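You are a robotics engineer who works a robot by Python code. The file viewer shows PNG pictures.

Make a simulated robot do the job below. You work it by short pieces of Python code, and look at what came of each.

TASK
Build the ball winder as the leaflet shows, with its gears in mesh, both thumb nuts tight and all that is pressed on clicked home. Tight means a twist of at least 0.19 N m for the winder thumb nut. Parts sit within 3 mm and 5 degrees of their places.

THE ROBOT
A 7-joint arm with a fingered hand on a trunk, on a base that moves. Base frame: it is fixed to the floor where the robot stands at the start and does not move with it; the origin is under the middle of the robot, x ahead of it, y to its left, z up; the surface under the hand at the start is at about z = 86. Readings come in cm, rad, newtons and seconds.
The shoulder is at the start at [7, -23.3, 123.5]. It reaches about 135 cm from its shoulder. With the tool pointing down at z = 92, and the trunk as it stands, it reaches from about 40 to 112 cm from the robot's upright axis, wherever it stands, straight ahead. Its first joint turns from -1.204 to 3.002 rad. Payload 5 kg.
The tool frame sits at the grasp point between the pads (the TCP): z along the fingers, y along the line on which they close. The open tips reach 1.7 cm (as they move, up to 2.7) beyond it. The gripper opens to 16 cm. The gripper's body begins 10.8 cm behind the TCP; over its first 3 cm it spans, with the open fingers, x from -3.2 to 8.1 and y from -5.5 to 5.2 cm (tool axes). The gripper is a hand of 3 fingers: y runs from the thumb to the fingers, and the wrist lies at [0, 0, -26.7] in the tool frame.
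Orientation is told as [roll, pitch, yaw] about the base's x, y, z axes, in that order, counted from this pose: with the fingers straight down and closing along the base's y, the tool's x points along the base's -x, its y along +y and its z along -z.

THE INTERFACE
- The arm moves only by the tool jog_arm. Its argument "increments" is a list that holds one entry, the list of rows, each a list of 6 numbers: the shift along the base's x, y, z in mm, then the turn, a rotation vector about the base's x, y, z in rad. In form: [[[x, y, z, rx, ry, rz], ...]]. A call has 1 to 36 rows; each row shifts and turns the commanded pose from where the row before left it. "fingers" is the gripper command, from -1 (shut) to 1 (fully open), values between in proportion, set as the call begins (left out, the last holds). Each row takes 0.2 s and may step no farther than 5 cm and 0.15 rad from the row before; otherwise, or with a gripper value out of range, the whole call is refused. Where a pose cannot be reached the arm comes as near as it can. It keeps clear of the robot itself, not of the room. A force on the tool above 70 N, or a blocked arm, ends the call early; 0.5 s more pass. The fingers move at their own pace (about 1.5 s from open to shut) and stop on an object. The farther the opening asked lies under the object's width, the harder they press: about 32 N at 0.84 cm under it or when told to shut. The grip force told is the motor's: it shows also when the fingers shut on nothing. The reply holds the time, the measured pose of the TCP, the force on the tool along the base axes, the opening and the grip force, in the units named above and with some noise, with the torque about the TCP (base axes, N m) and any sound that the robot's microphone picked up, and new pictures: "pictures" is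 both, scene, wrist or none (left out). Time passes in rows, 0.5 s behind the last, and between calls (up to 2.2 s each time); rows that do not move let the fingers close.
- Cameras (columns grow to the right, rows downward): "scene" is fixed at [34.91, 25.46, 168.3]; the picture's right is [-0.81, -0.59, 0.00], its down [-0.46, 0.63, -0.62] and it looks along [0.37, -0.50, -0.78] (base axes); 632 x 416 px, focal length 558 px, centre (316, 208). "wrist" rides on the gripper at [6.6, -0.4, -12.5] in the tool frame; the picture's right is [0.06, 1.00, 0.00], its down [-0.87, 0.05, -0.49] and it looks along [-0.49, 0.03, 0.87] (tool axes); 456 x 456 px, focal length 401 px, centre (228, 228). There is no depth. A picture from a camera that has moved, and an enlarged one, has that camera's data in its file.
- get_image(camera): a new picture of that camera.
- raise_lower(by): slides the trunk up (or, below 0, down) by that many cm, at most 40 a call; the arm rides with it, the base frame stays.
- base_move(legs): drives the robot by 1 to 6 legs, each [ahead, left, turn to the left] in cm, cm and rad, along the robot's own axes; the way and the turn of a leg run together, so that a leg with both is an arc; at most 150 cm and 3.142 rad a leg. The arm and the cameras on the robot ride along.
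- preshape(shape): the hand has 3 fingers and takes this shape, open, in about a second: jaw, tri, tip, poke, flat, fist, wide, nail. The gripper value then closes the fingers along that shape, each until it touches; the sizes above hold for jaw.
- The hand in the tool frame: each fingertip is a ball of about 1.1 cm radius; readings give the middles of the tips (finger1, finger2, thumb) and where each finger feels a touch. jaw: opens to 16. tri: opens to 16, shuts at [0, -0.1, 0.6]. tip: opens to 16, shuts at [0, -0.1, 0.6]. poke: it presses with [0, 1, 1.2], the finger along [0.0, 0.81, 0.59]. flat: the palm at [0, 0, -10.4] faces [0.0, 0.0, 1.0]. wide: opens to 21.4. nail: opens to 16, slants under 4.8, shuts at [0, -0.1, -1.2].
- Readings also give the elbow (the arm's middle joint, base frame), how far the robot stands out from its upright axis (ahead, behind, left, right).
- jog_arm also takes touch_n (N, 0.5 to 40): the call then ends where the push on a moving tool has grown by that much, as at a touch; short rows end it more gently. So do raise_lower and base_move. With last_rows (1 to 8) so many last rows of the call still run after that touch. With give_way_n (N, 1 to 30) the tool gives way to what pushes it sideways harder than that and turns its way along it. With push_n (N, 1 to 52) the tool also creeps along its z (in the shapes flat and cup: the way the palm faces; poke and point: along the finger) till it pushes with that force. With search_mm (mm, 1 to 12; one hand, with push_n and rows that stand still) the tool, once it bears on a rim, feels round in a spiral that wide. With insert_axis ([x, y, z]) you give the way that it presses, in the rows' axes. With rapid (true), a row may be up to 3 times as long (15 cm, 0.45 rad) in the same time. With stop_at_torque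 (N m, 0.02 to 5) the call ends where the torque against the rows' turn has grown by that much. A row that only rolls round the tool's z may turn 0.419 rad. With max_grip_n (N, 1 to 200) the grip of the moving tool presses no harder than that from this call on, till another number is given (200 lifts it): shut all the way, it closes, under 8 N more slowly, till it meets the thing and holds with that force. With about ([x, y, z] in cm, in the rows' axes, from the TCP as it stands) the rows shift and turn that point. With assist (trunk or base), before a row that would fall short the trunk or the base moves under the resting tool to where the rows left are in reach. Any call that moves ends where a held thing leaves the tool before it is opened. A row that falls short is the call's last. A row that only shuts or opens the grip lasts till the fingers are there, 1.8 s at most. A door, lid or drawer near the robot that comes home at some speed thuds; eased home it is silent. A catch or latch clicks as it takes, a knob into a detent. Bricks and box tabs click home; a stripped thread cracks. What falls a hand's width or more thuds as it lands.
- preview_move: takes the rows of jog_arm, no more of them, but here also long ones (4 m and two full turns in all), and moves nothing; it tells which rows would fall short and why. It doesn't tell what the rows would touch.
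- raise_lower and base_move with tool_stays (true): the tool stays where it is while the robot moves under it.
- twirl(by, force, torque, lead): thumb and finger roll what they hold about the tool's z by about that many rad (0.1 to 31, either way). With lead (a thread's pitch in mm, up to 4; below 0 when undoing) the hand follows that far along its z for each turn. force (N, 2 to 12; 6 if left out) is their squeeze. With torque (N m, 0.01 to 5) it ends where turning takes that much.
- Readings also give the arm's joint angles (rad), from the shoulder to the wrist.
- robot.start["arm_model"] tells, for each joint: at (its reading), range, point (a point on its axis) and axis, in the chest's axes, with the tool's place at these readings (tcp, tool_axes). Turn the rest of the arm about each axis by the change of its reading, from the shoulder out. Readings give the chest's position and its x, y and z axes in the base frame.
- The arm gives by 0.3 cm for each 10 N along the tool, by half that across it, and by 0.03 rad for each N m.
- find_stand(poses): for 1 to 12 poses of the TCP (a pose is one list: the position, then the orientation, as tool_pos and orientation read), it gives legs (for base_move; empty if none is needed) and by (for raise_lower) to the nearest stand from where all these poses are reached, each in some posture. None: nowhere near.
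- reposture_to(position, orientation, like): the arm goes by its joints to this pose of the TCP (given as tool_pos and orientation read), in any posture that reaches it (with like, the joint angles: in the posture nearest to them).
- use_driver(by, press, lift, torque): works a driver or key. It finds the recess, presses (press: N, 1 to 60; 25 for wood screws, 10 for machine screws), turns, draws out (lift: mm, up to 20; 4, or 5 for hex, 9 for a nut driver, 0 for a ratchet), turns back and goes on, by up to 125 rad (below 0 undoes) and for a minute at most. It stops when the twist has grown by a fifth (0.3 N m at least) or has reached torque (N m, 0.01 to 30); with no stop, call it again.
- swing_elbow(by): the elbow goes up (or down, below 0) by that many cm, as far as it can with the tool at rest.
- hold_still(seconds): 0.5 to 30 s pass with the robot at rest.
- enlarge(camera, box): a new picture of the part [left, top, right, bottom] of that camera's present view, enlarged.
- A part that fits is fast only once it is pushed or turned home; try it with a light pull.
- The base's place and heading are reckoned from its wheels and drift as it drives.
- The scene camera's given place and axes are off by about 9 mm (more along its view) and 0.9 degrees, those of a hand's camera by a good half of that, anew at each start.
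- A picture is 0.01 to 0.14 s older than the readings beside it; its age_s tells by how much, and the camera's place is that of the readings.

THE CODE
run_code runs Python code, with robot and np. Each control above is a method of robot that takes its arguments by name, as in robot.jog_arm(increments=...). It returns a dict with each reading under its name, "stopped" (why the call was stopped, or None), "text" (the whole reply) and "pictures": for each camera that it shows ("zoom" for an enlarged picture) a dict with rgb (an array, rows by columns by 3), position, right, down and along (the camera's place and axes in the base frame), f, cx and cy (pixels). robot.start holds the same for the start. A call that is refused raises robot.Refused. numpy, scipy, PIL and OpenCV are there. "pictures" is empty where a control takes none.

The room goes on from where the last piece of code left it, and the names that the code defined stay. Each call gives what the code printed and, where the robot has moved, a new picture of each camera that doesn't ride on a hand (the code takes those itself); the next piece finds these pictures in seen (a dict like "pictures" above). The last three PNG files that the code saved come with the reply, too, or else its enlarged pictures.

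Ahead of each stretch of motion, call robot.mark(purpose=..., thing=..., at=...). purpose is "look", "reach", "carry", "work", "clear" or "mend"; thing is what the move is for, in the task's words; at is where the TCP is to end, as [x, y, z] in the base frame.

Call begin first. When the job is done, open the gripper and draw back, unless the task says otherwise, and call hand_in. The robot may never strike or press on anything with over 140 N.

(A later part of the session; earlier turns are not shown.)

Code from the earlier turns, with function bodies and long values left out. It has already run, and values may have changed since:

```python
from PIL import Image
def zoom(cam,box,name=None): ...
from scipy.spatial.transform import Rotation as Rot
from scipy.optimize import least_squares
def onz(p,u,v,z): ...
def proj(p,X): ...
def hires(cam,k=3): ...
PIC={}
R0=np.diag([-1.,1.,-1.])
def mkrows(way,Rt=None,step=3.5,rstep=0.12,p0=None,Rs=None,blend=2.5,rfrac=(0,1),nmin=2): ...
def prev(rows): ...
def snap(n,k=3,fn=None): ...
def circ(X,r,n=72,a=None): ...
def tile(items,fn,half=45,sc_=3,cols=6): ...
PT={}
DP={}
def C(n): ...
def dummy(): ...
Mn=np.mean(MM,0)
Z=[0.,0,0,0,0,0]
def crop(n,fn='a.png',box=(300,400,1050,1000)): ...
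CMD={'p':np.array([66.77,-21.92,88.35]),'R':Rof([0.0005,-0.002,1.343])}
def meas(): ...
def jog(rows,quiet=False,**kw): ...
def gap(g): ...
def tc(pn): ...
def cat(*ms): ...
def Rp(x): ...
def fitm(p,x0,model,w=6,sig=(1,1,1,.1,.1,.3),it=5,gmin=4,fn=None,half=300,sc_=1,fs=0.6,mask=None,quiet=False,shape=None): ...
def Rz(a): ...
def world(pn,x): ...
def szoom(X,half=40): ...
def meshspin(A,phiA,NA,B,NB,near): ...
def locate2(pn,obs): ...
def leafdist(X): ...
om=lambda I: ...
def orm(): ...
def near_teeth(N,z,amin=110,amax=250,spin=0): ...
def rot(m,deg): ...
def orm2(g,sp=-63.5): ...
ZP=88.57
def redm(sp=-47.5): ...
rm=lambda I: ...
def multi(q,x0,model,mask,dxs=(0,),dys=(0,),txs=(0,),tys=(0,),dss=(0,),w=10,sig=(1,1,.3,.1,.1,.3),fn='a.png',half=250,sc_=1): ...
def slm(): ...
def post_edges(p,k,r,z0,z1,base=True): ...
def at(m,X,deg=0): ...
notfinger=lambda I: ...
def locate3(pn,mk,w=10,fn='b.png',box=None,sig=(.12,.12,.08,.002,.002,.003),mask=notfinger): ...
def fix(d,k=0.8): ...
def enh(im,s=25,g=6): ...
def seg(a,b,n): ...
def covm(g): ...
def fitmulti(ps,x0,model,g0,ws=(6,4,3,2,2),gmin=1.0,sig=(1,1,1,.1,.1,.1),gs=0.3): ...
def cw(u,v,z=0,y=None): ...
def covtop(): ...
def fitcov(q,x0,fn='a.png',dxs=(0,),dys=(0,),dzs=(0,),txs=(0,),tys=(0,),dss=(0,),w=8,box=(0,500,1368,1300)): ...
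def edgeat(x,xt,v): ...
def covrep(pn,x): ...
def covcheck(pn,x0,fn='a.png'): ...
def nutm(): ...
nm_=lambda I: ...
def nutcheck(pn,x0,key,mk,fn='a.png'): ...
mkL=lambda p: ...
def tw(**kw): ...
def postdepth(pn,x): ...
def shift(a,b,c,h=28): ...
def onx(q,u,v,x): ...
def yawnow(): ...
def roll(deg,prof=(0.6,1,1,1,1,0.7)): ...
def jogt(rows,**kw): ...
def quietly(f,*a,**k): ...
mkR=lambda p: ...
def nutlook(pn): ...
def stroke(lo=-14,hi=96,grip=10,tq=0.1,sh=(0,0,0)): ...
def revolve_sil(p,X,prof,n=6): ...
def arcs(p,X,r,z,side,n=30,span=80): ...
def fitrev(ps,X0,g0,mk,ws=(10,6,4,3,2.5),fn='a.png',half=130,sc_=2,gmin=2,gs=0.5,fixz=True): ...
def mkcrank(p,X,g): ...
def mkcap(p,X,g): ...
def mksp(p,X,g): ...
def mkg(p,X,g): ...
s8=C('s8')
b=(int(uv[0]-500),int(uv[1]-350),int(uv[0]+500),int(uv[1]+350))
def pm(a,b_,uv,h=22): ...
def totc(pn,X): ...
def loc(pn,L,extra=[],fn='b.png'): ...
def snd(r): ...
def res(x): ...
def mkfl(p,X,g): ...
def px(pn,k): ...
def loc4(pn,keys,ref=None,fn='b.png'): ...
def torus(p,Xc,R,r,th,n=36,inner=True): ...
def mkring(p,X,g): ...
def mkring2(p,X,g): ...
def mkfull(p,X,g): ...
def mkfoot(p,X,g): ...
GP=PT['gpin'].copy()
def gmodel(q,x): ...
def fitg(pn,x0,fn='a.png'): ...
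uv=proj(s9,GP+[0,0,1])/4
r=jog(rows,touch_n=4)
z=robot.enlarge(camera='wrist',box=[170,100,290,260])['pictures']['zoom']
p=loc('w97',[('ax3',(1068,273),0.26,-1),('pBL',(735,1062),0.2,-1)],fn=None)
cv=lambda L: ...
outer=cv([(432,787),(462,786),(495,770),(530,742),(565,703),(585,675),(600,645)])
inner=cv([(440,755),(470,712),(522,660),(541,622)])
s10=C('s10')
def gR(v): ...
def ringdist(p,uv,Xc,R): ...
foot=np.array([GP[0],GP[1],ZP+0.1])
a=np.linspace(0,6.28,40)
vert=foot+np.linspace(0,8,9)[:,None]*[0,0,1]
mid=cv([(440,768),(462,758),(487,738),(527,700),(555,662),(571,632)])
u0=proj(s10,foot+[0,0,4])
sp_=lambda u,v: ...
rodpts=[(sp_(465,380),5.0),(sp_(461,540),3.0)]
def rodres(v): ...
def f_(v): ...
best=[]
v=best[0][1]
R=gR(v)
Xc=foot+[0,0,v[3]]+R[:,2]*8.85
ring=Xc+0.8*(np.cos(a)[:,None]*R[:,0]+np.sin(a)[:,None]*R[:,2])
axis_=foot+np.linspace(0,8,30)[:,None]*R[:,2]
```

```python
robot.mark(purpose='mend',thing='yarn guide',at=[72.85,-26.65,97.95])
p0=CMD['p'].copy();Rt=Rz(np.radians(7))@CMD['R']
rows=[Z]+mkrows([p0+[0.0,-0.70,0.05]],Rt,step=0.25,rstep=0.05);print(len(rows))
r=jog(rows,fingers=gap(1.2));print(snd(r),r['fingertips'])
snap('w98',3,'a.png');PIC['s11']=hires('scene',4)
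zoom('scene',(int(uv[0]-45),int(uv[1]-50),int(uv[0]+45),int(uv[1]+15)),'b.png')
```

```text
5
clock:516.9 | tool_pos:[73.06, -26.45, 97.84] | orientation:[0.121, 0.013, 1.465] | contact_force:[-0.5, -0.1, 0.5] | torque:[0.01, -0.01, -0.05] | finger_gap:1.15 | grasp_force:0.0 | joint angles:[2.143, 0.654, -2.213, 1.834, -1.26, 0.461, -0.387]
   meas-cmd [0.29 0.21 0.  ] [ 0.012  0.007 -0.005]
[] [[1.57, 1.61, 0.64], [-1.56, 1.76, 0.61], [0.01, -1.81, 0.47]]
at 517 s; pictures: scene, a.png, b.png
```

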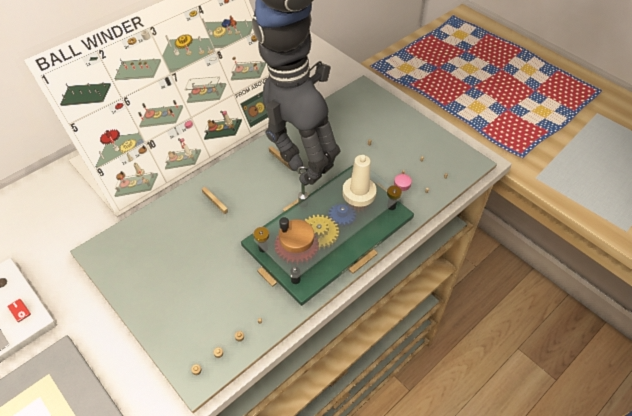

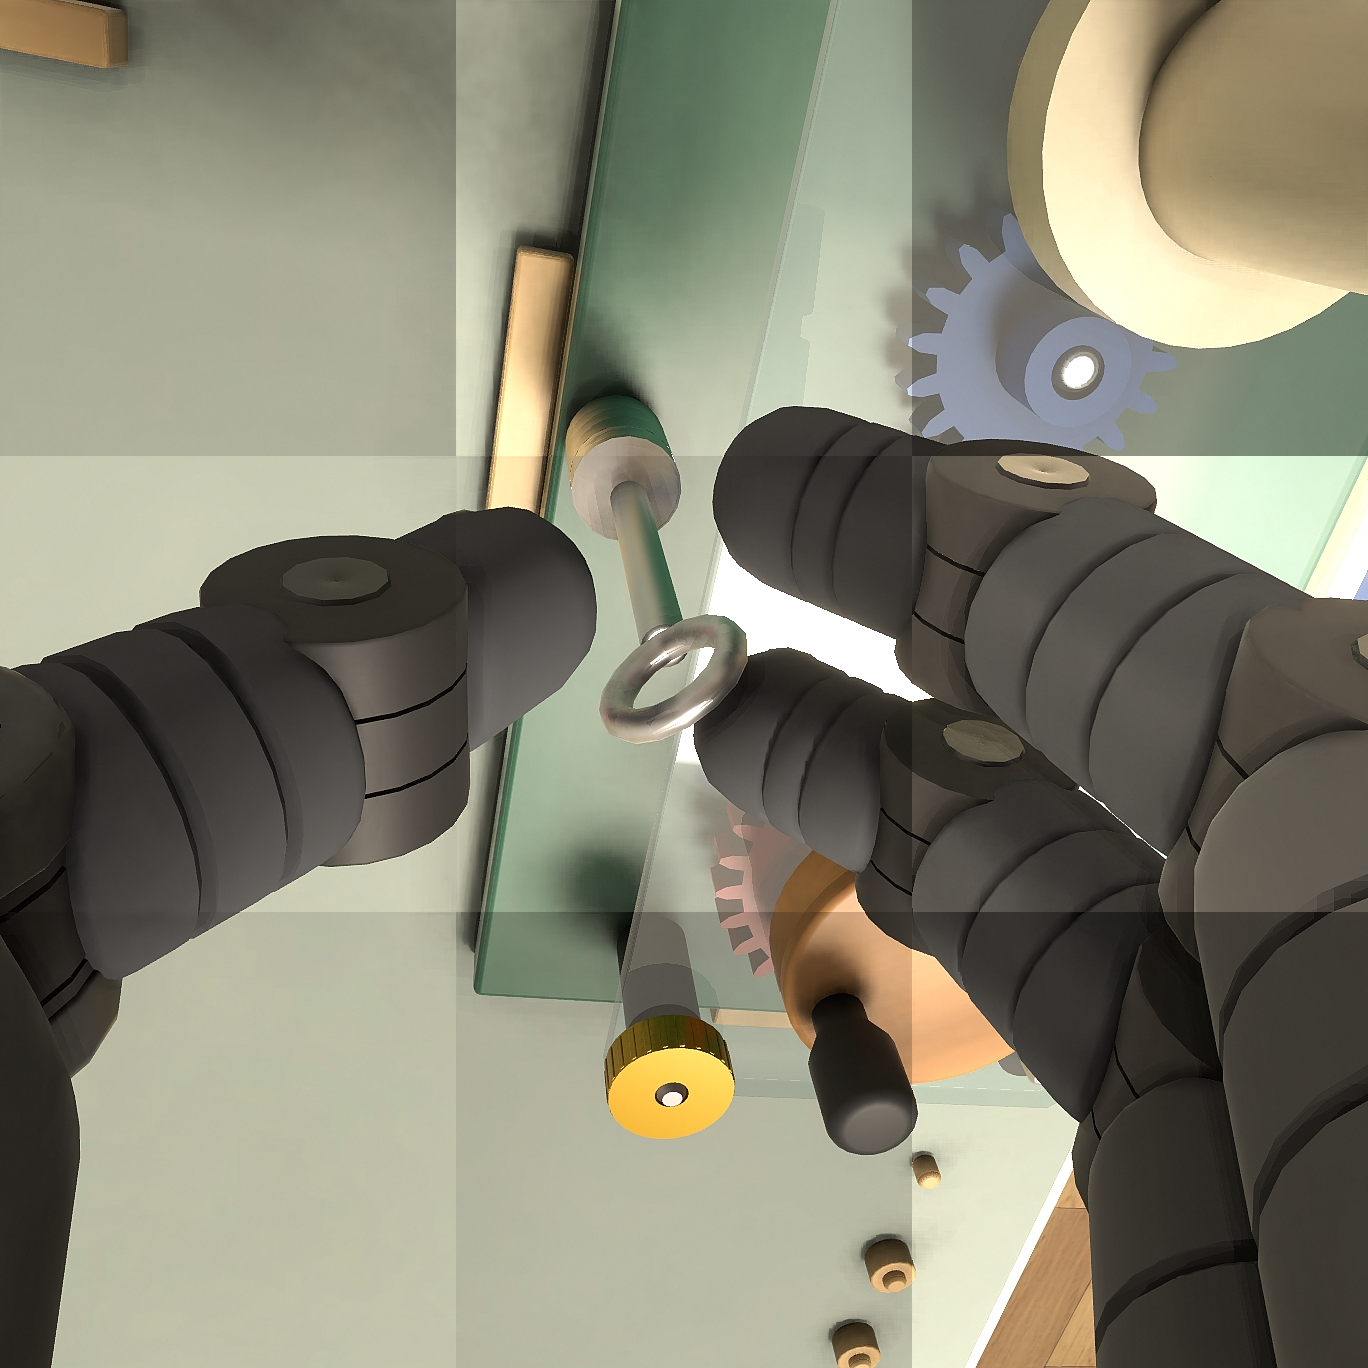

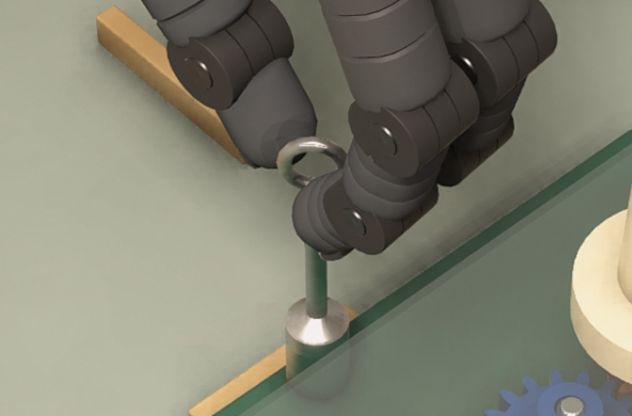

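```python
p=loc('w98',[('ax3',(1079,371),0.26,-1),('pBL',(672,1099),0.2,-1)],fn=None)
def gmodel2(q,x):
    R=Rp(x);cam=dict(position=R.T@(q['position']-x[:3]));X=np.array([0,0,-8.85])
    P1,T1=cat(arcs(cam,X,0.9,0,'near',20),arcs(cam,X,0.9,2.42,'near',20),arcs(cam,X,0.9,2.42,'far',20),revolve_sil(cam,X,[((0.9,0.1),(0.9,2.3))],5),revolve_sil(cam,X,[((0.29,3.0),(0.29,7.0))],10))
    P2,T2=torus(cam,np.zeros(3),0.8,0.19,0.0,n=48,inner=True)
    return np.vstack([P1+X,P2]),np.vstack([T1,T2])
def fitgw(pn,spins,fn='a.png'):
    p=C(pn);best=None
    for s_ in spins:
        x=np.array([GP[0],GP[1],ZP+8.9,0,0,np.radians(s_)])
        for w in (12,6,3): x,inl,_=fitm(p,x,gmodel2(p,x),w=w,sig=(.3,.3,.1,.05,.05,.3),it=3,gmin=2,quiet=True)
        if best is None or inl>best[1]:best=(x,inl)
    x=fitm(p,best[0],gmodel2(p,best[0]),w=3,sig=(.3,.3,.1,.05,.05,.3),it=3,gmin=2,fn=fn,half=320,sc_=1)[0]
    print('foot',x[:3]-Rp(x)[:,2]*8.85,'GP',GP,'ring tc',totc(pn,x[:3]));return x
xw=fitgw('w98',[10,20,30,40])
```

```text
ax3 0.26 0.45 [1078.752  372.558] [0.023 0.159 0.   ]
pBL 0.2 0.05 [ 672.274 1099.145] [0.03  0.172 0.   ]
locate w98 [-0.001  0.     0.    -0.027 -0.145 -0.013] {'ax3': [0.1, -0.2], 'pBL': [-0.0, -0.0]}
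fitm [ 72.713 -25.922  97.474] tilt [-0.1  0. ] spin 30.06 inl 159 / 182 
foot [ 72.708 -25.936  88.624] GP [ 72.688 -25.93   90.196] ring tc [ 0.7    0.293 -0.357]
at 517 s; pictures: a.png
```

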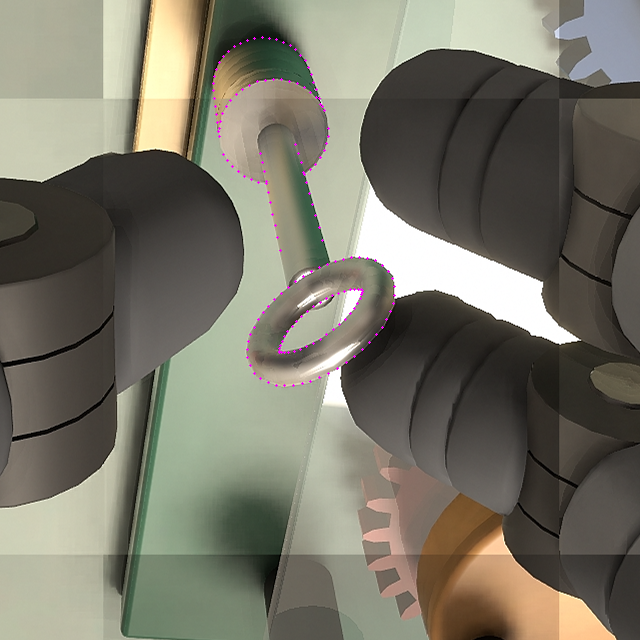

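```python
r=jog([[-1.5,-0.4,0.7,0,0,0]]+[Z]*6,fingers=-1,max_grip_n=7);print(r['fingertips'],snd(r))
snap('w99',3);crop('w99','a.png',(400,300,1000,900))
zoom('scene',(int(uv[0]-45),int(uv[1]-50),int(uv[0]+45),int(uv[1]+15)),'b.png')
```

```text
clock:518.4 | tool_pos:[72.86, -26.63, 97.98] | orientation:[0.122, 0.014, 1.462] | contact_force:[-0.3, 0.1, 0.3] | torque:[0.0, -0.01, 0.0] | finger_gap:0.0 | grasp_force:7.0 | joint angles:[2.145, 0.658, -2.211, 1.84, -1.262, 0.461, -0.384]
   >> ['mean force: [-0.16, -0.01, 0.59]', 'touch: [-, [-1.04, 0.08, 0.82], -]']
   meas-cmd [0.24 0.07 0.07] [ 0.011  0.008 -0.008]
[[1.51, 0.6, 0.51], [-1.48, 0.74, 0.63], [-0.09, -0.72, 0.43]] []
at 518 s; pictures: scene, a.png, b.png
```

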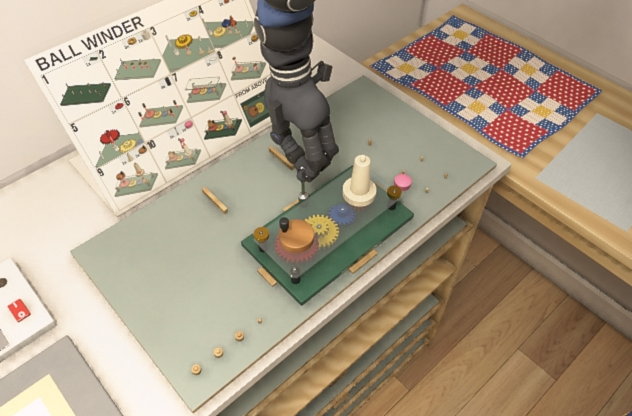

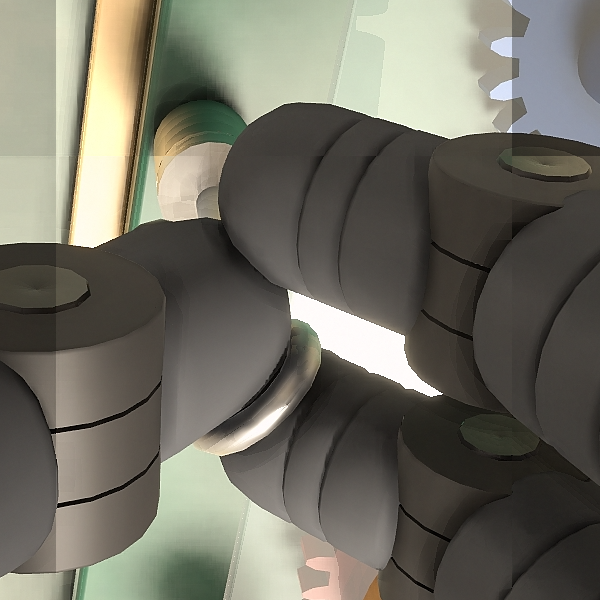

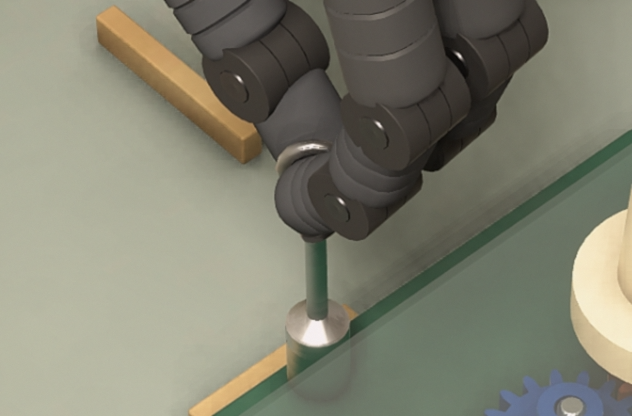

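```python
r=jog([Z]*3,max_grip_n=22);print(r['fingertips'],snd(r))
snap('w100',3);crop('w100','b.png',(400,300,1000,900))
p=loc('w100',[('ax3',tuple(proj(C('w100'),PT['ax3'])+[0,4]),0.26,-1),('pBL',tuple(proj(C('w100'),PT['pBL'])+[0,3]),0.2,-1)],fn=None)
z=robot.enlarge(camera='wrist',box=[185,190,255,260])['pictures']['zoom'];Image.fromarray(z['rgb']).resize((912,912)).save('a.png')
```

```text
clock:519.5 | tool_pos:[72.86, -26.62, 97.98] | orientation:[0.122, 0.014, 1.462] | contact_force:[-0.1, 0.0, 0.9] | torque:[0.03, 0.01, 0.03] | finger_gap:0.0 | grasp_force:17.5 | joint angles:[2.145, 0.658, -2.211, 1.84, -1.262, 0.461, -0.384]
   >> ['mean force: [-0.08, 0.0, 0.96]', 'touch: [-, [-1.04, 0.16, 0.78], -]']
   meas-cmd [0.24 0.08 0.07] [ 0.011  0.008 -0.008]
[[1.49, 0.52, 0.51], [-1.53, 0.61, 0.45], [-0.03, -0.5, 0.3]] []
ax3 0.24 0.93 [1066.961  388.112] [-0.005  0.074  0.   ]
pBL 0.24 0.82 [ 663.421 1108.937] [0.006 0.07  0.   ]
locate w100 [-0.    -0.     0.    -0.    -0.065 -0.005] {'ax3': [-0.0, -0.2], 'pBL': [0.0, 0.1]}
at 519 s; pictures: scene, b.png, a.png
```

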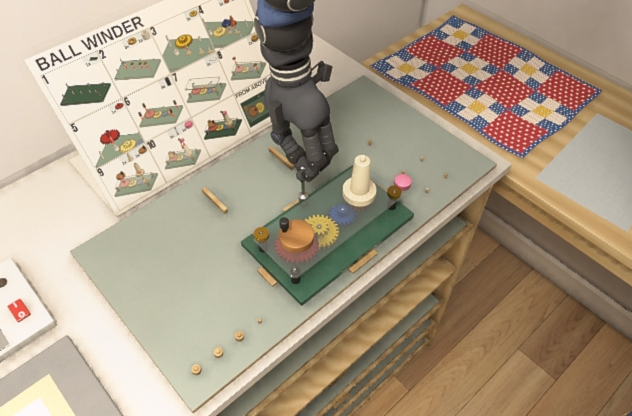

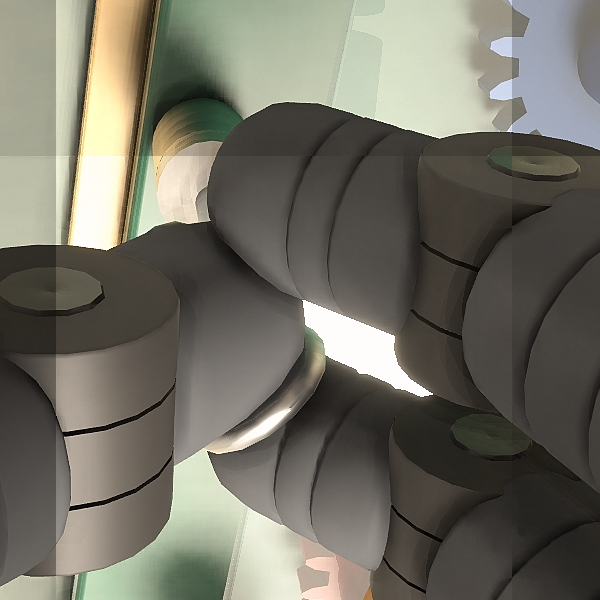

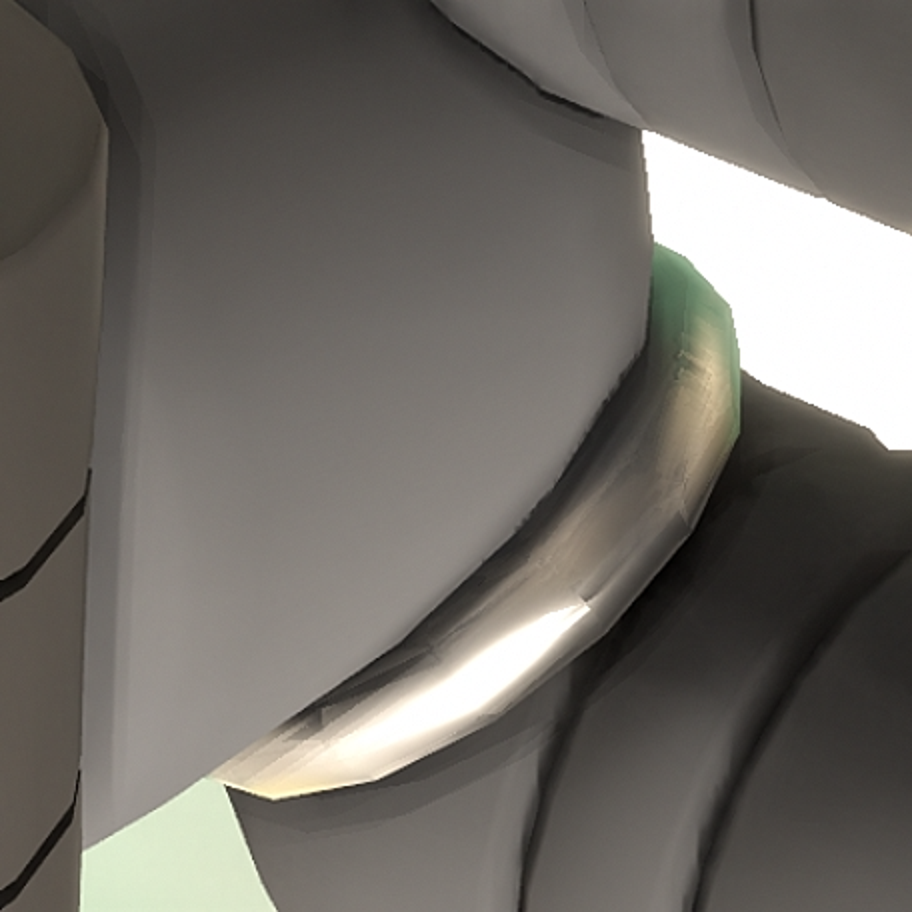

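```python
def arcfit(pn,box,pts,s0):
    p=C(pn);k=(box[2]-box[0])*3/912;U=np.array([(box[0]*3+u*k-0.5,box[1]*3+v*k-0.5) for u,v in pts]);ft=np.array([72.708,-25.936,88.62])
    def f(v):
        R=gR(v);return np.r_[(ringdist(p,U,ft+[0,0,v[3]]+R[:,2]*8.85,R)-0.19)/0.012,v[:2]/0.03,v[3]/0.1]
    best=min((least_squares(f,[tx,ty,np.radians(s_),0],diff_step=1e-3) for s_ in s0 for tx,ty in [(0.001,0.001),(0.02,0.02),(-0.02,0.02),(0.02,-0.02),(-0.02,-0.02)]),key=lambda s:s.cost)
    v=best.x;print('cost',round(best.cost,1),'tilt',np.degrees(v[:2]).round(1),'spin',np.degrees(v[2]).round(1),'dz',v[3].round(2),'tc',totc(pn,ft+[0,0,v[3]]+gR(v)[:,2]*8.85));return v
v=arcfit('w100',[185,190,255,260],[(655,243),(692,262),(730,305),(740,370),(738,430),(695,527),(607,632),(507,708),(375,778),(275,799),(225,786)],(25,32,40))
dummy()
```

```text
cost 1.9 tilt [0.6 0.3] spin 32.2 dz -0.05 tc [ 0.855  0.073 -0.385]
at 519 s; pictures: d.png
```

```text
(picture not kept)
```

```python
T0=world('w100',np.zeros(6))[0];dh=np.array([72.708,-25.936,0])-T0*[1,1,0];print(T0,dh)
w_=np.array([0.4,0.8,1,1,1,1,0.8,0.4]);th=np.r_[0,np.cumsum(w_)]/w_.sum()*np.radians(45.5)
Pp=np.array([-Rz(a_)@dh for a_ in th]);rows=[list(map(float,np.r_[(Pp[i+1]-Pp[i])*10,0,0,th[i+1]-th[i]])) for i in range(8)]
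prev(rows)
robot.mark(purpose='work',thing='yarn guide',at=list(map(float,CMD['p']+Pp[-1]-Pp[0])))
r=jog(rows,touch_n=6);print(r['fingertips'],snd(r))
snap('w101',3,'b.png')
z=robot.enlarge(camera='wrist',box=[185,190,255,260])['pictures']['zoom'];Image.fromarray(z['rgb']).resize((912,912)).save('a.png')
```

```text
[ 72.789 -26.883  97.802] [-0.081  0.947  0.   ]
every row is in reach
fingertips at the last pose, as now bent (base frame): [[74.0, -27.7, 97.4], [72.1, -25.5, 97.4], [73.9, -25.9, 97.5]]
clock:521.3 | tool_pos:[73.17, -26.59, 98.03] | orientation:[0.123, 0.008, 1.951] | contact_force:[-2.1, -3.3, 2.6] | torque:[0.01, 0.03, -0.16] | finger_gap:0.0 | grasp_force:22.0 | joint angles:[2.173, 0.609, -2.26, 1.84, -1.246, 0.457, -0.848]
   >> ['touch: [-, [-0.8, 0.34, 1.2], [-0.45, -0.39, 0.85]]', 'heard: snap', "stopped in row 7: the force on the tool changed by as much as was asked; the commanded pose now lies on the row's line, as far along as the tool got"]
   meas-cmd [ 0.06 -0.07  0.12] [ 0.01   0.016 -0.077]
[[1.49, 0.52, 0.51], [-1.49, 0.4, 0.52], [-0.03, -0.25, 0.32]] ['heard: snap']
at 521 s; pictures: scene, b.png, a.png
```

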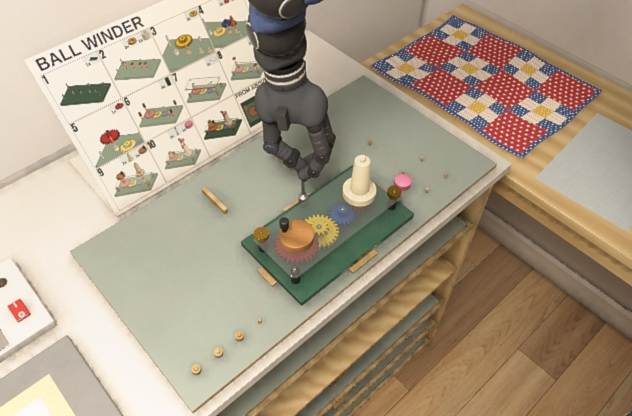

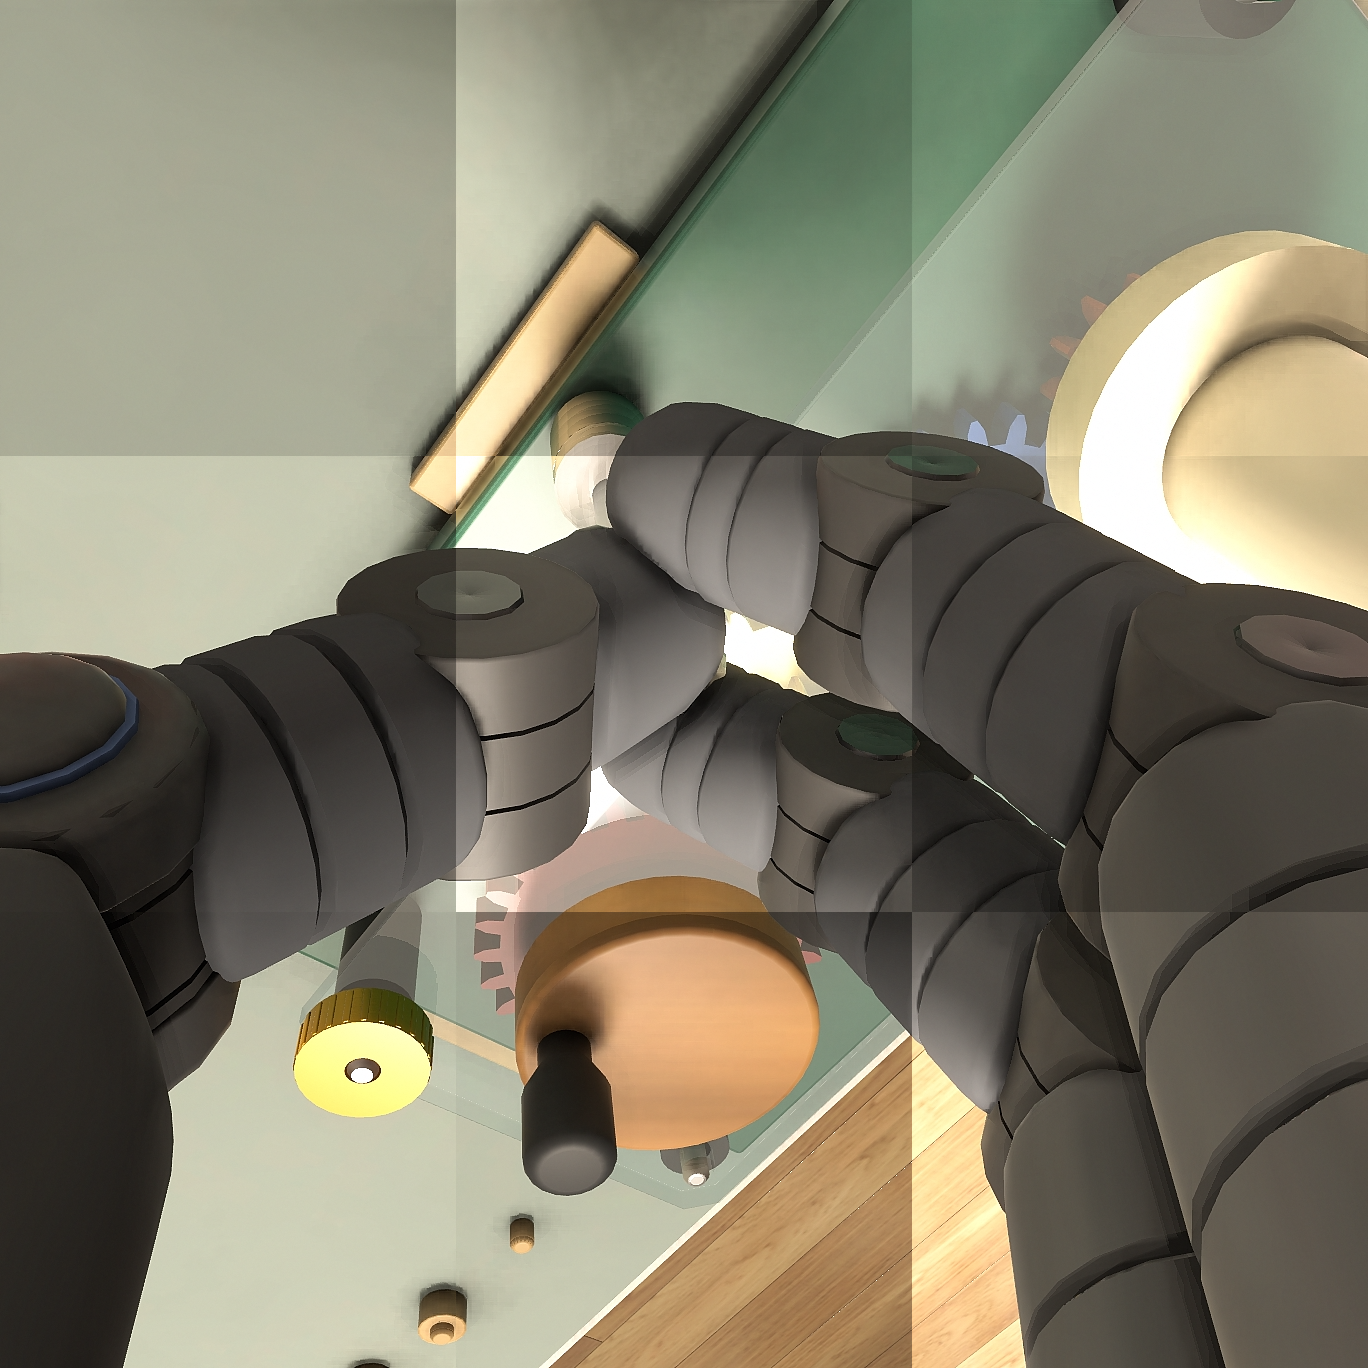

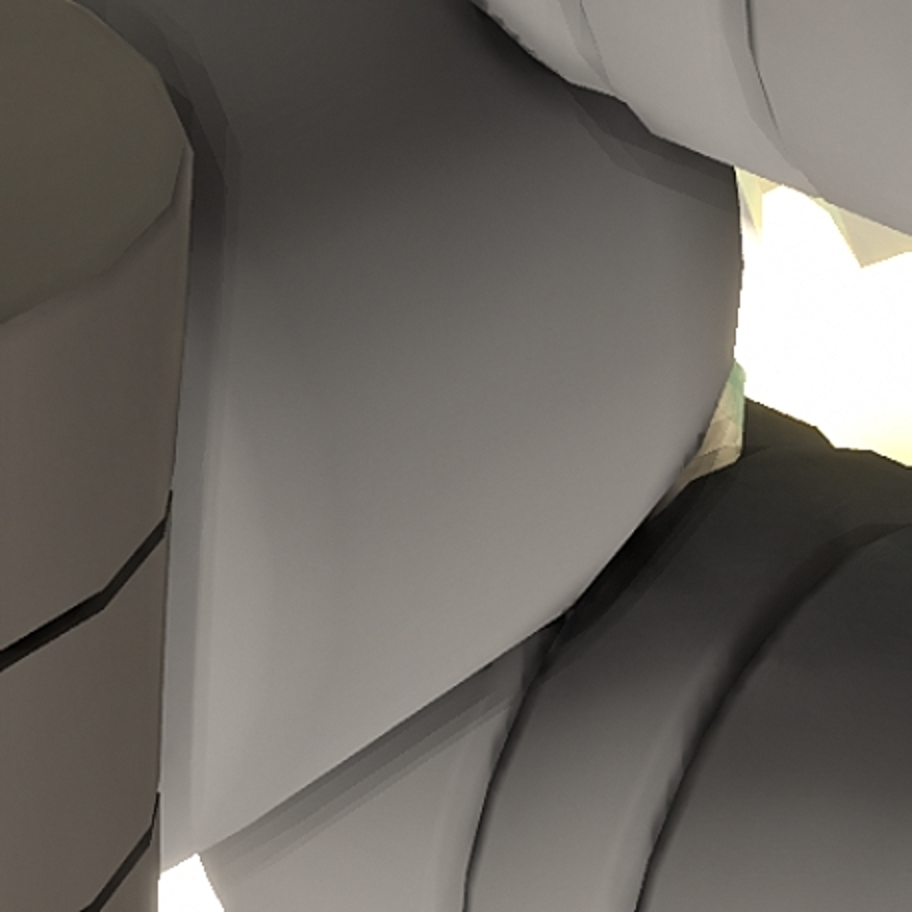

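```python
mp,mR=meas();rv=Rot.from_matrix(mR@CMD['R'].T).as_rotvec();print(rv)
CMD['R']=Rz(rv[2]+0.006)@CMD['R']
robot.mark(purpose='mend',thing='yarn guide',at=list(map(float,CMD['p'])))
r=jog([Z]*3,fingers=gap(1.3));print(r['fingertips'],snd(r))
snap('w102',3,'b.png')
zoom('scene',(int(uv[0]-45),int(uv[1]-50),int(uv[0]+45),int(uv[1]+15)),'c.png')
DP['w102']=np.zeros(6);p=C('w102');print({k:proj(p,PT[k]).round() for k in ['pBL','pFL','pBR','ax3','ax2']})
```

```text
[ 0.01   0.016 -0.077]
clock:523.5 | tool_pos:[73.14, -26.59, 98.05] | orientation:[0.122, 0.009, 1.953] | contact_force:[-0.5, -0.2, 0.3] | torque:[-0.01, -0.01, -0.03] | finger_gap:1.2 | grasp_force:0.1 | joint angles:[2.175, 0.611, -2.26, 1.843, -1.246, 0.456, -0.848]
   >> ['mean force: [-0.16, -1.03, -0.39]', 'heard: pop']
   meas-cmd [ 0.03 -0.07  0.14] [ 0.01   0.015 -0.004]
[[1.51, 1.71, 0.67], [-1.45, 1.79, 0.67], [0.01, -1.78, 0.49]] ['heard: pop']
{'pBL': array([ 363., 1073.]), 'pFL': array([ 699., 1179.]), 'pBR': array([1289.,  -26.]), 'ax3': array([1025.,  570.]), 'ax2': array([820., 786.])}
at 524 s; pictures: scene, b.png, c.png
```

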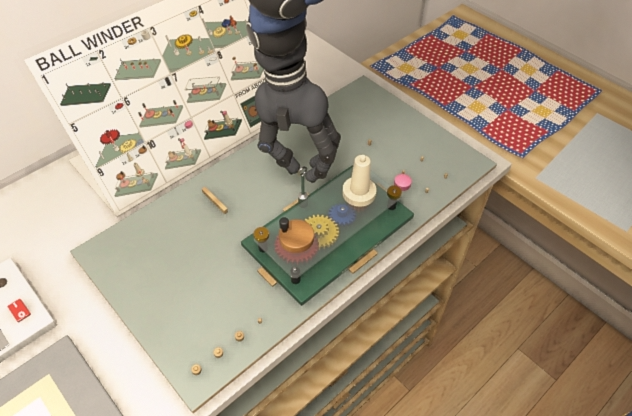

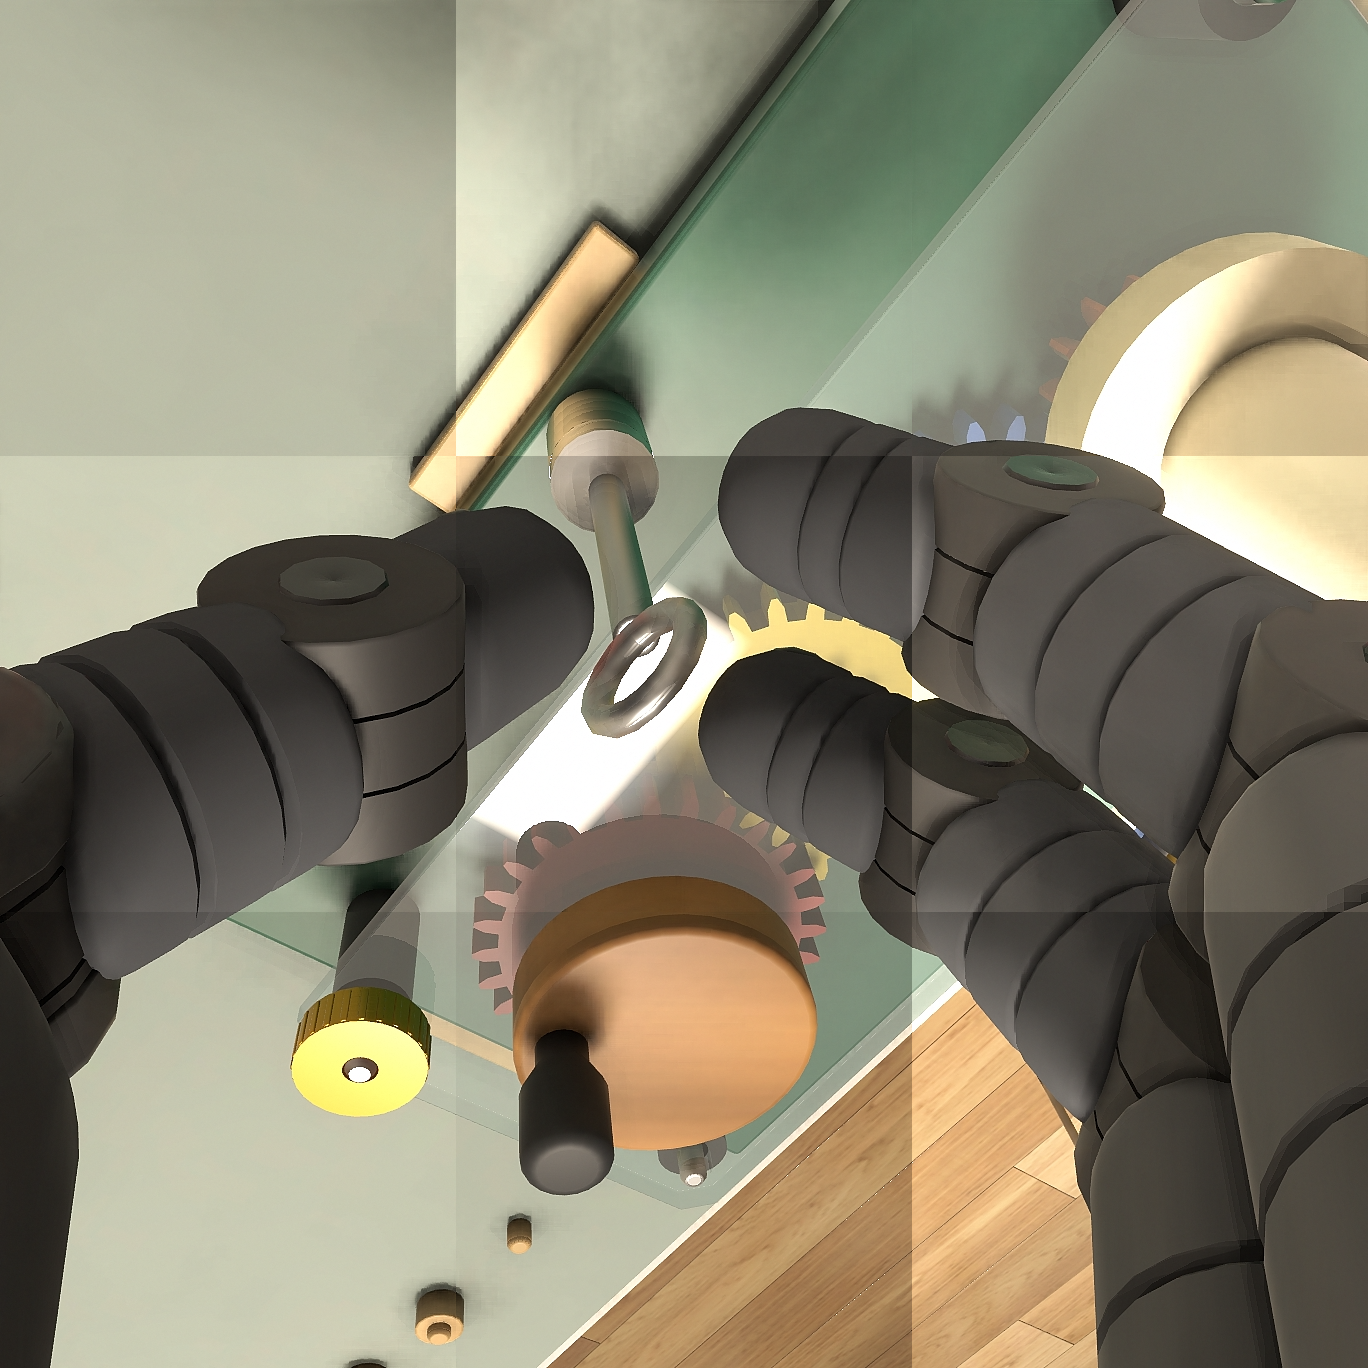

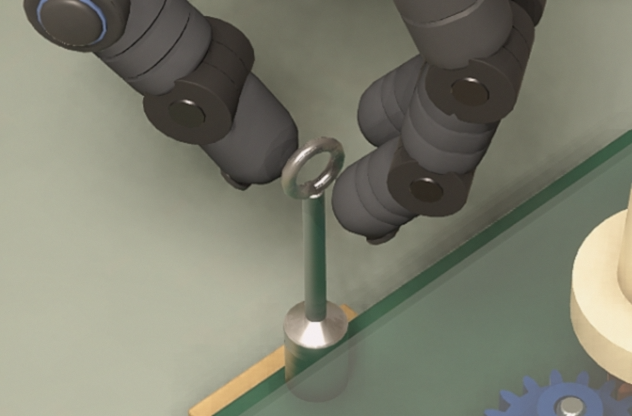

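```python
p=loc('w102',[('pFL',(695,1180),0.18,-1),('pBL',(359,1074),0.2,-1)],fn=None)
xw=fitgw('w102',[55,65,75,85])
PIC['s12']=hires('scene',4);DP['s12']=np.zeros(6)
rows_=[]
for nm,u_,z in [('cornerBL',(153,428),88.5),('cornerFL',(395,668),88.5),('cornerFR',(843,314),88.5),('pFL',(367,533),92.2),('pFR',(766,219),93.2),('pBL',(233,388),93.2),('cap',(800,180),88.3),('peg',(876,90),88)]:
    u_=np.array(u_)+b[:2];d,mx=pm(PIC['s9']['rgb'],PIC['s12']['rgb'],u_,h=14)
    X=onz(s8,*u_,z);Y=onz(s8,*(u_+d),z);print(nm,d,round(mx,3),X.round(1),(Y-X).round(3))
```

```text
pFL 0.18 0.31 [ 694.195 1179.604] [0.083 0.057 0.   ]
pBL 0.2 0.2 [ 359.748 1074.671] [0.042 0.06  0.   ]
locate w102 [ 0.     0.001  0.001 -0.035 -0.071  0.014] {'pFL': [0.8, 0.2], 'pBL': [-0.4, -0.2]}
fitm [ 72.697 -25.908  97.326] tilt [-0.1  0. ] spin 71.15 inl 150 / 175 
foot [ 72.69  -25.917  88.476] GP [ 72.688 -25.93   90.196] ring tc [ 0.75  -0.064 -0.676]
cornerBL [0.    0.125] 0.999 [ 76.5 -12.9  88.5] [-0.004  0.005  0.   ]
cornerFL [0. 0.] 0.999 [61.2 -9.4 88.5] [0. 0. 0.]
cornerFR [-0.125  0.   ] 0.999 [ 55.2 -35.4  88.5] [0.005 0.003 0.   ]
pFL [0.    0.125] 0.977 [ 64.4 -12.1  92.2] [-0.003  0.005  0.   ]
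pFR [-0.125  0.   ] 0.978 [ 59.2 -34.5  93.2] [0.004 0.003 0.   ]
pBL [0. 0.] 0.981 [ 72.6 -14.1  93.2] [0. 0. 0.]
cap [0. 0.] 0.978 [ 60.7 -41.5  88.3] [0. 0. 0.]
peg [ 0.    -0.125] 0.995 [ 60.7 -49.   88. ] [ 0.004 -0.007  0.   ]
at 524 s; pictures: a.png
```

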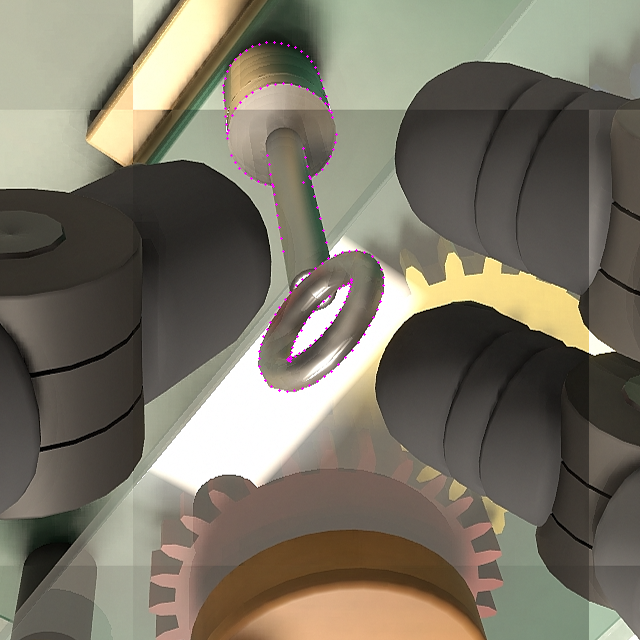

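```python
T0,Rw=world('w102',np.zeros(6));Xr=xw[:3]+[0,0,0.03]
dR=Rz(np.radians(11.0));Tn=Xr-dR@Rw@np.array([0.80,0.09,-0.49]);sh=Tn-T0;print(sh)
robot.mark(purpose='mend',thing='yarn guide',at=list(map(float,CMD['p']+sh)))
rows=mkrows([CMD['p']+sh],dR@CMD['R'],step=0.2,rstep=0.07);print(len(rows))
r=jog(rows+[Z])
snap('w103',3,'b.png');DP['w103']=DP['w102'].copy();p=C('w103');print({k:proj(p,PT[k]).round() for k in ['pBL','pFL','pBR','ax3','ax2']})
p=loc4('w103',['pBL','pFL','pBR'],'w102',fn=None);xw=fitgw('w103',[71])
```

```text
[ 0.262  0.096 -0.173]
4
clock:524.7 | tool_pos:[73.51, -26.29, 97.71] | orientation:[0.125, 0.01, 2.147] | contact_force:[-0.2, 0.0, -0.3] | torque:[-0.04, 0.02, -0.01] | finger_gap:1.2 | grasp_force:0.0 | joint angles:[2.178, 0.592, -2.276, 1.845, -1.237, 0.44, -1.031]
   meas-cmd [ 0.14  0.13 -0.03] [ 0.005  0.018 -0.002]
{'pBL': array([ 253., 1059.]), 'pFL': array([ 567., 1213.]), 'pBR': array([1359.,  152.]), 'ax3': array([1004.,  660.]), 'ax2': array([766., 836.])}
pBL 0.2 0.21 [ 245.011 1055.139] [0.214 0.053 0.   ]
pFL 0.18 0.33 [ 560.8   1208.959] [0.264 0.023 0.   ]
pBR 0.19 0.48 [1349.199  142.412] [0.262 0.094 0.   ]
locate w103 [-0.001  0.001 -0.    -0.213 -0.075  0.039] {'pBL': [-0.3, -0.5], 'pFL': [0.5, 0.4], 'pBR': [0.2, 0.2]}
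fitm [ 72.713 -25.898  97.354] tilt [-0.1  0.1] spin 71.35 inl 158 / 181 
foot [ 72.701 -25.918  88.504] GP [ 72.688 -25.93   90.196] ring tc [ -65.811  -25.99  -110.677]
at 525 s; pictures: scene, b.png, a.png
```

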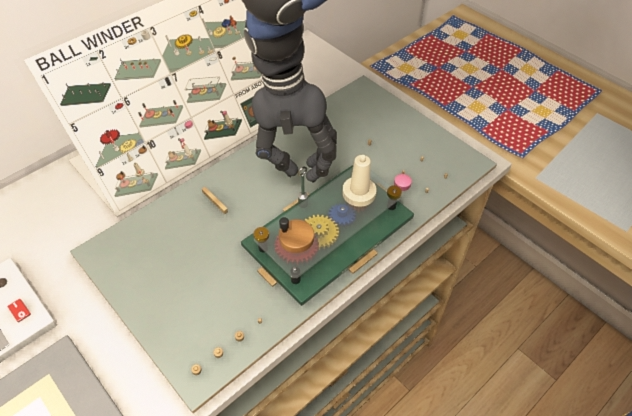

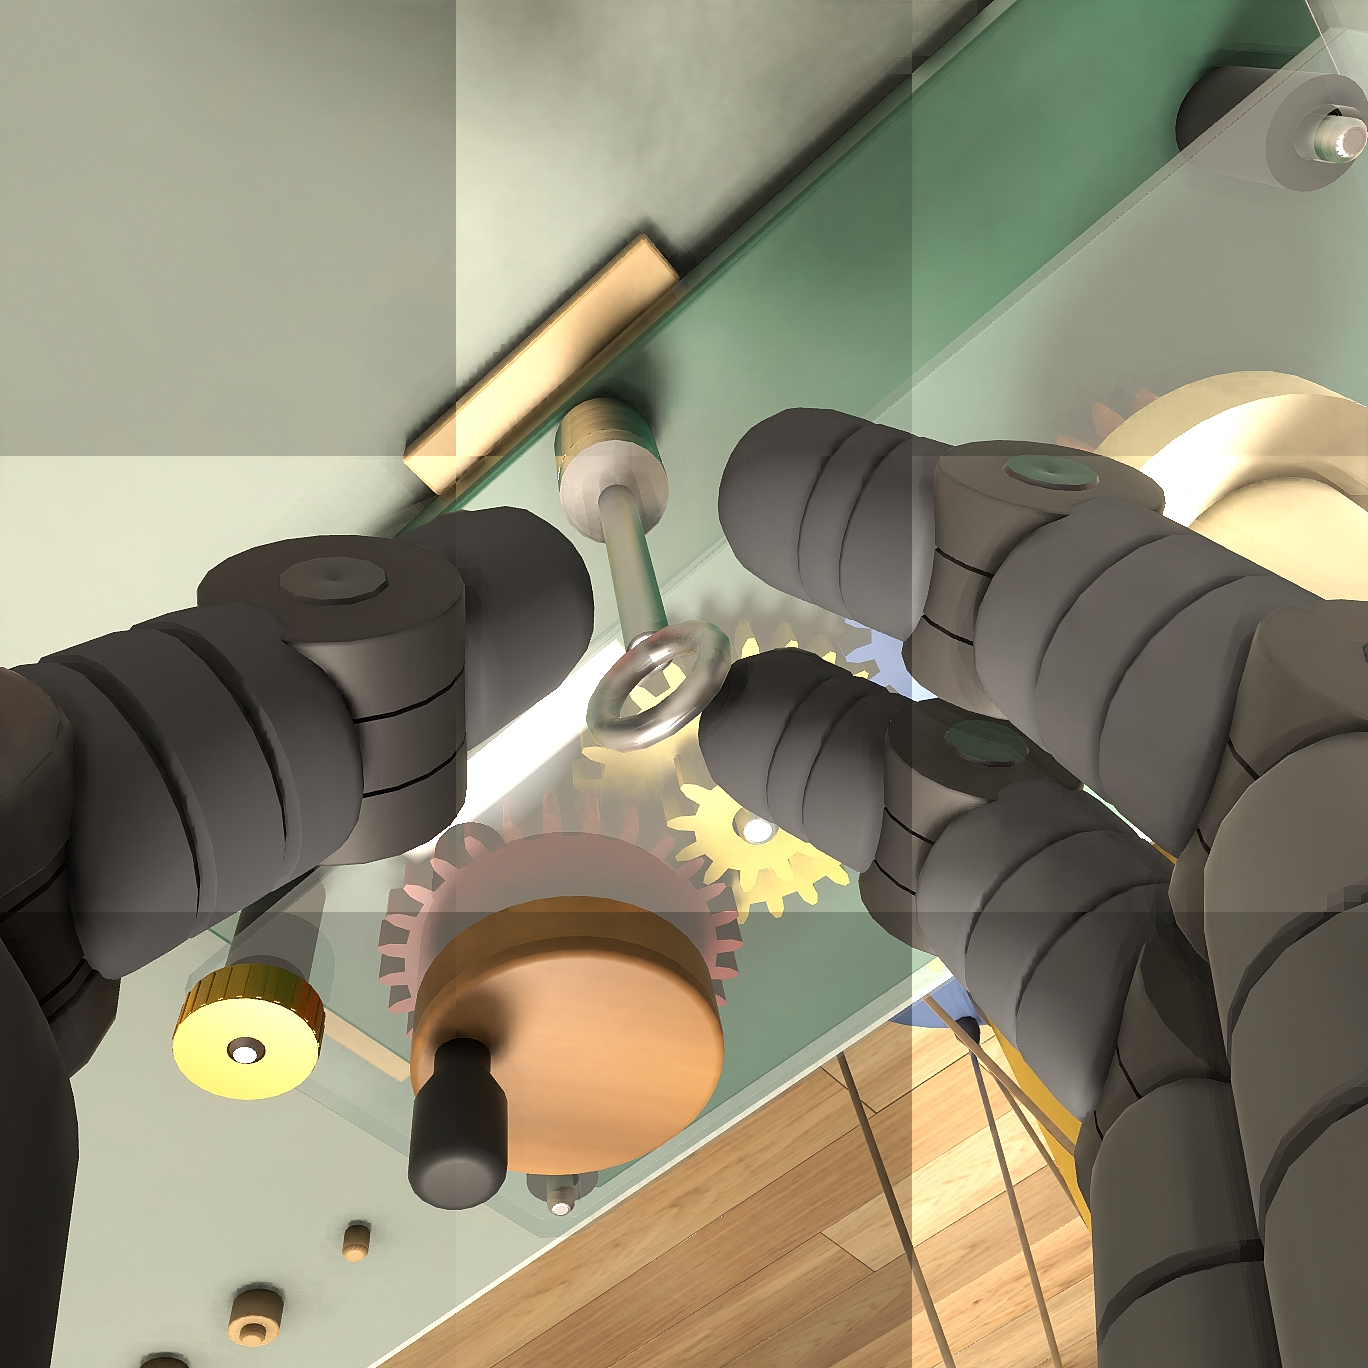

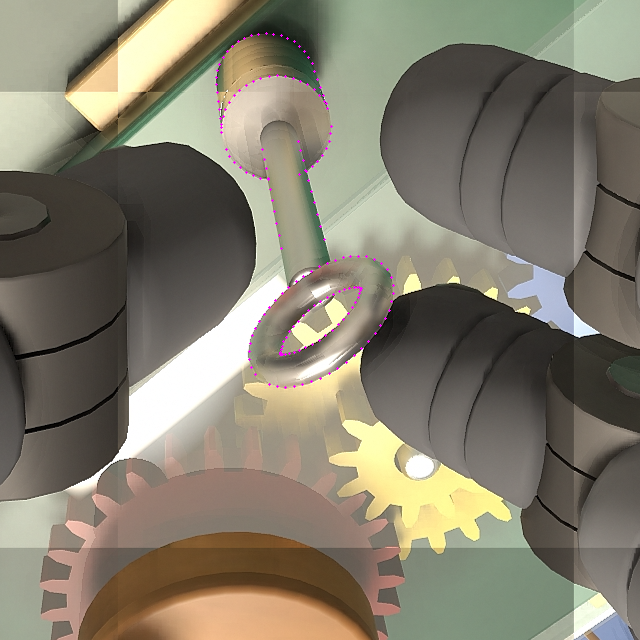

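```python
print(R0,T0)
for n in ['w102','w103']:print(tc(n)['position'],PIC[n]['position'],PIC[n]['r']['tool_pos'])
dummy()
```

```text
[[-1.  0.  0.]
 [ 0.  1.  0.]
 [ 0.  0. -1.]] [ 72.994 -26.592  98.01 ]
[-72.755 -26.237 -98.308] [ 77.25 -31.9  110.4 ] [73.14, -26.59, 98.05]
[-72.755 -26.237 -98.308] [ 78.71 -30.81 110.05] [73.51, -26.29, 97.71]
at 525 s; pictures: d.png
```

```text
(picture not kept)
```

```python
est=[]
for n in PIC:
    if n[0]=='w' and isinstance(PIC[n].get('r'),dict):
        pp=PIC[n];Mw=np.stack([pp['right'],pp['down'],pp['along']],1);Rtool=Mw@Mn.T
        est.append(Rtool.T@(np.array(pp['position'])-np.array(pp['r']['tool_pos'])))
est=np.array(est);print(np.median(est,0),est.std(0))
Tn=np.median(est,0)
print(totc('w102',np.array([72.697,-25.908,97.326])),'should be 0.75 -0.064 -0.676')
print('now',totc('w103',xw[:3]));dummy()
```

```text
[  6.727  -0.301 -12.511] [0.098 0.1   0.086]
[ 0.672  0.015 -0.665] should be 0.75 -0.064 -0.676
now [ 0.717  0.205 -0.329]
at 525 s; pictures: d.png
```

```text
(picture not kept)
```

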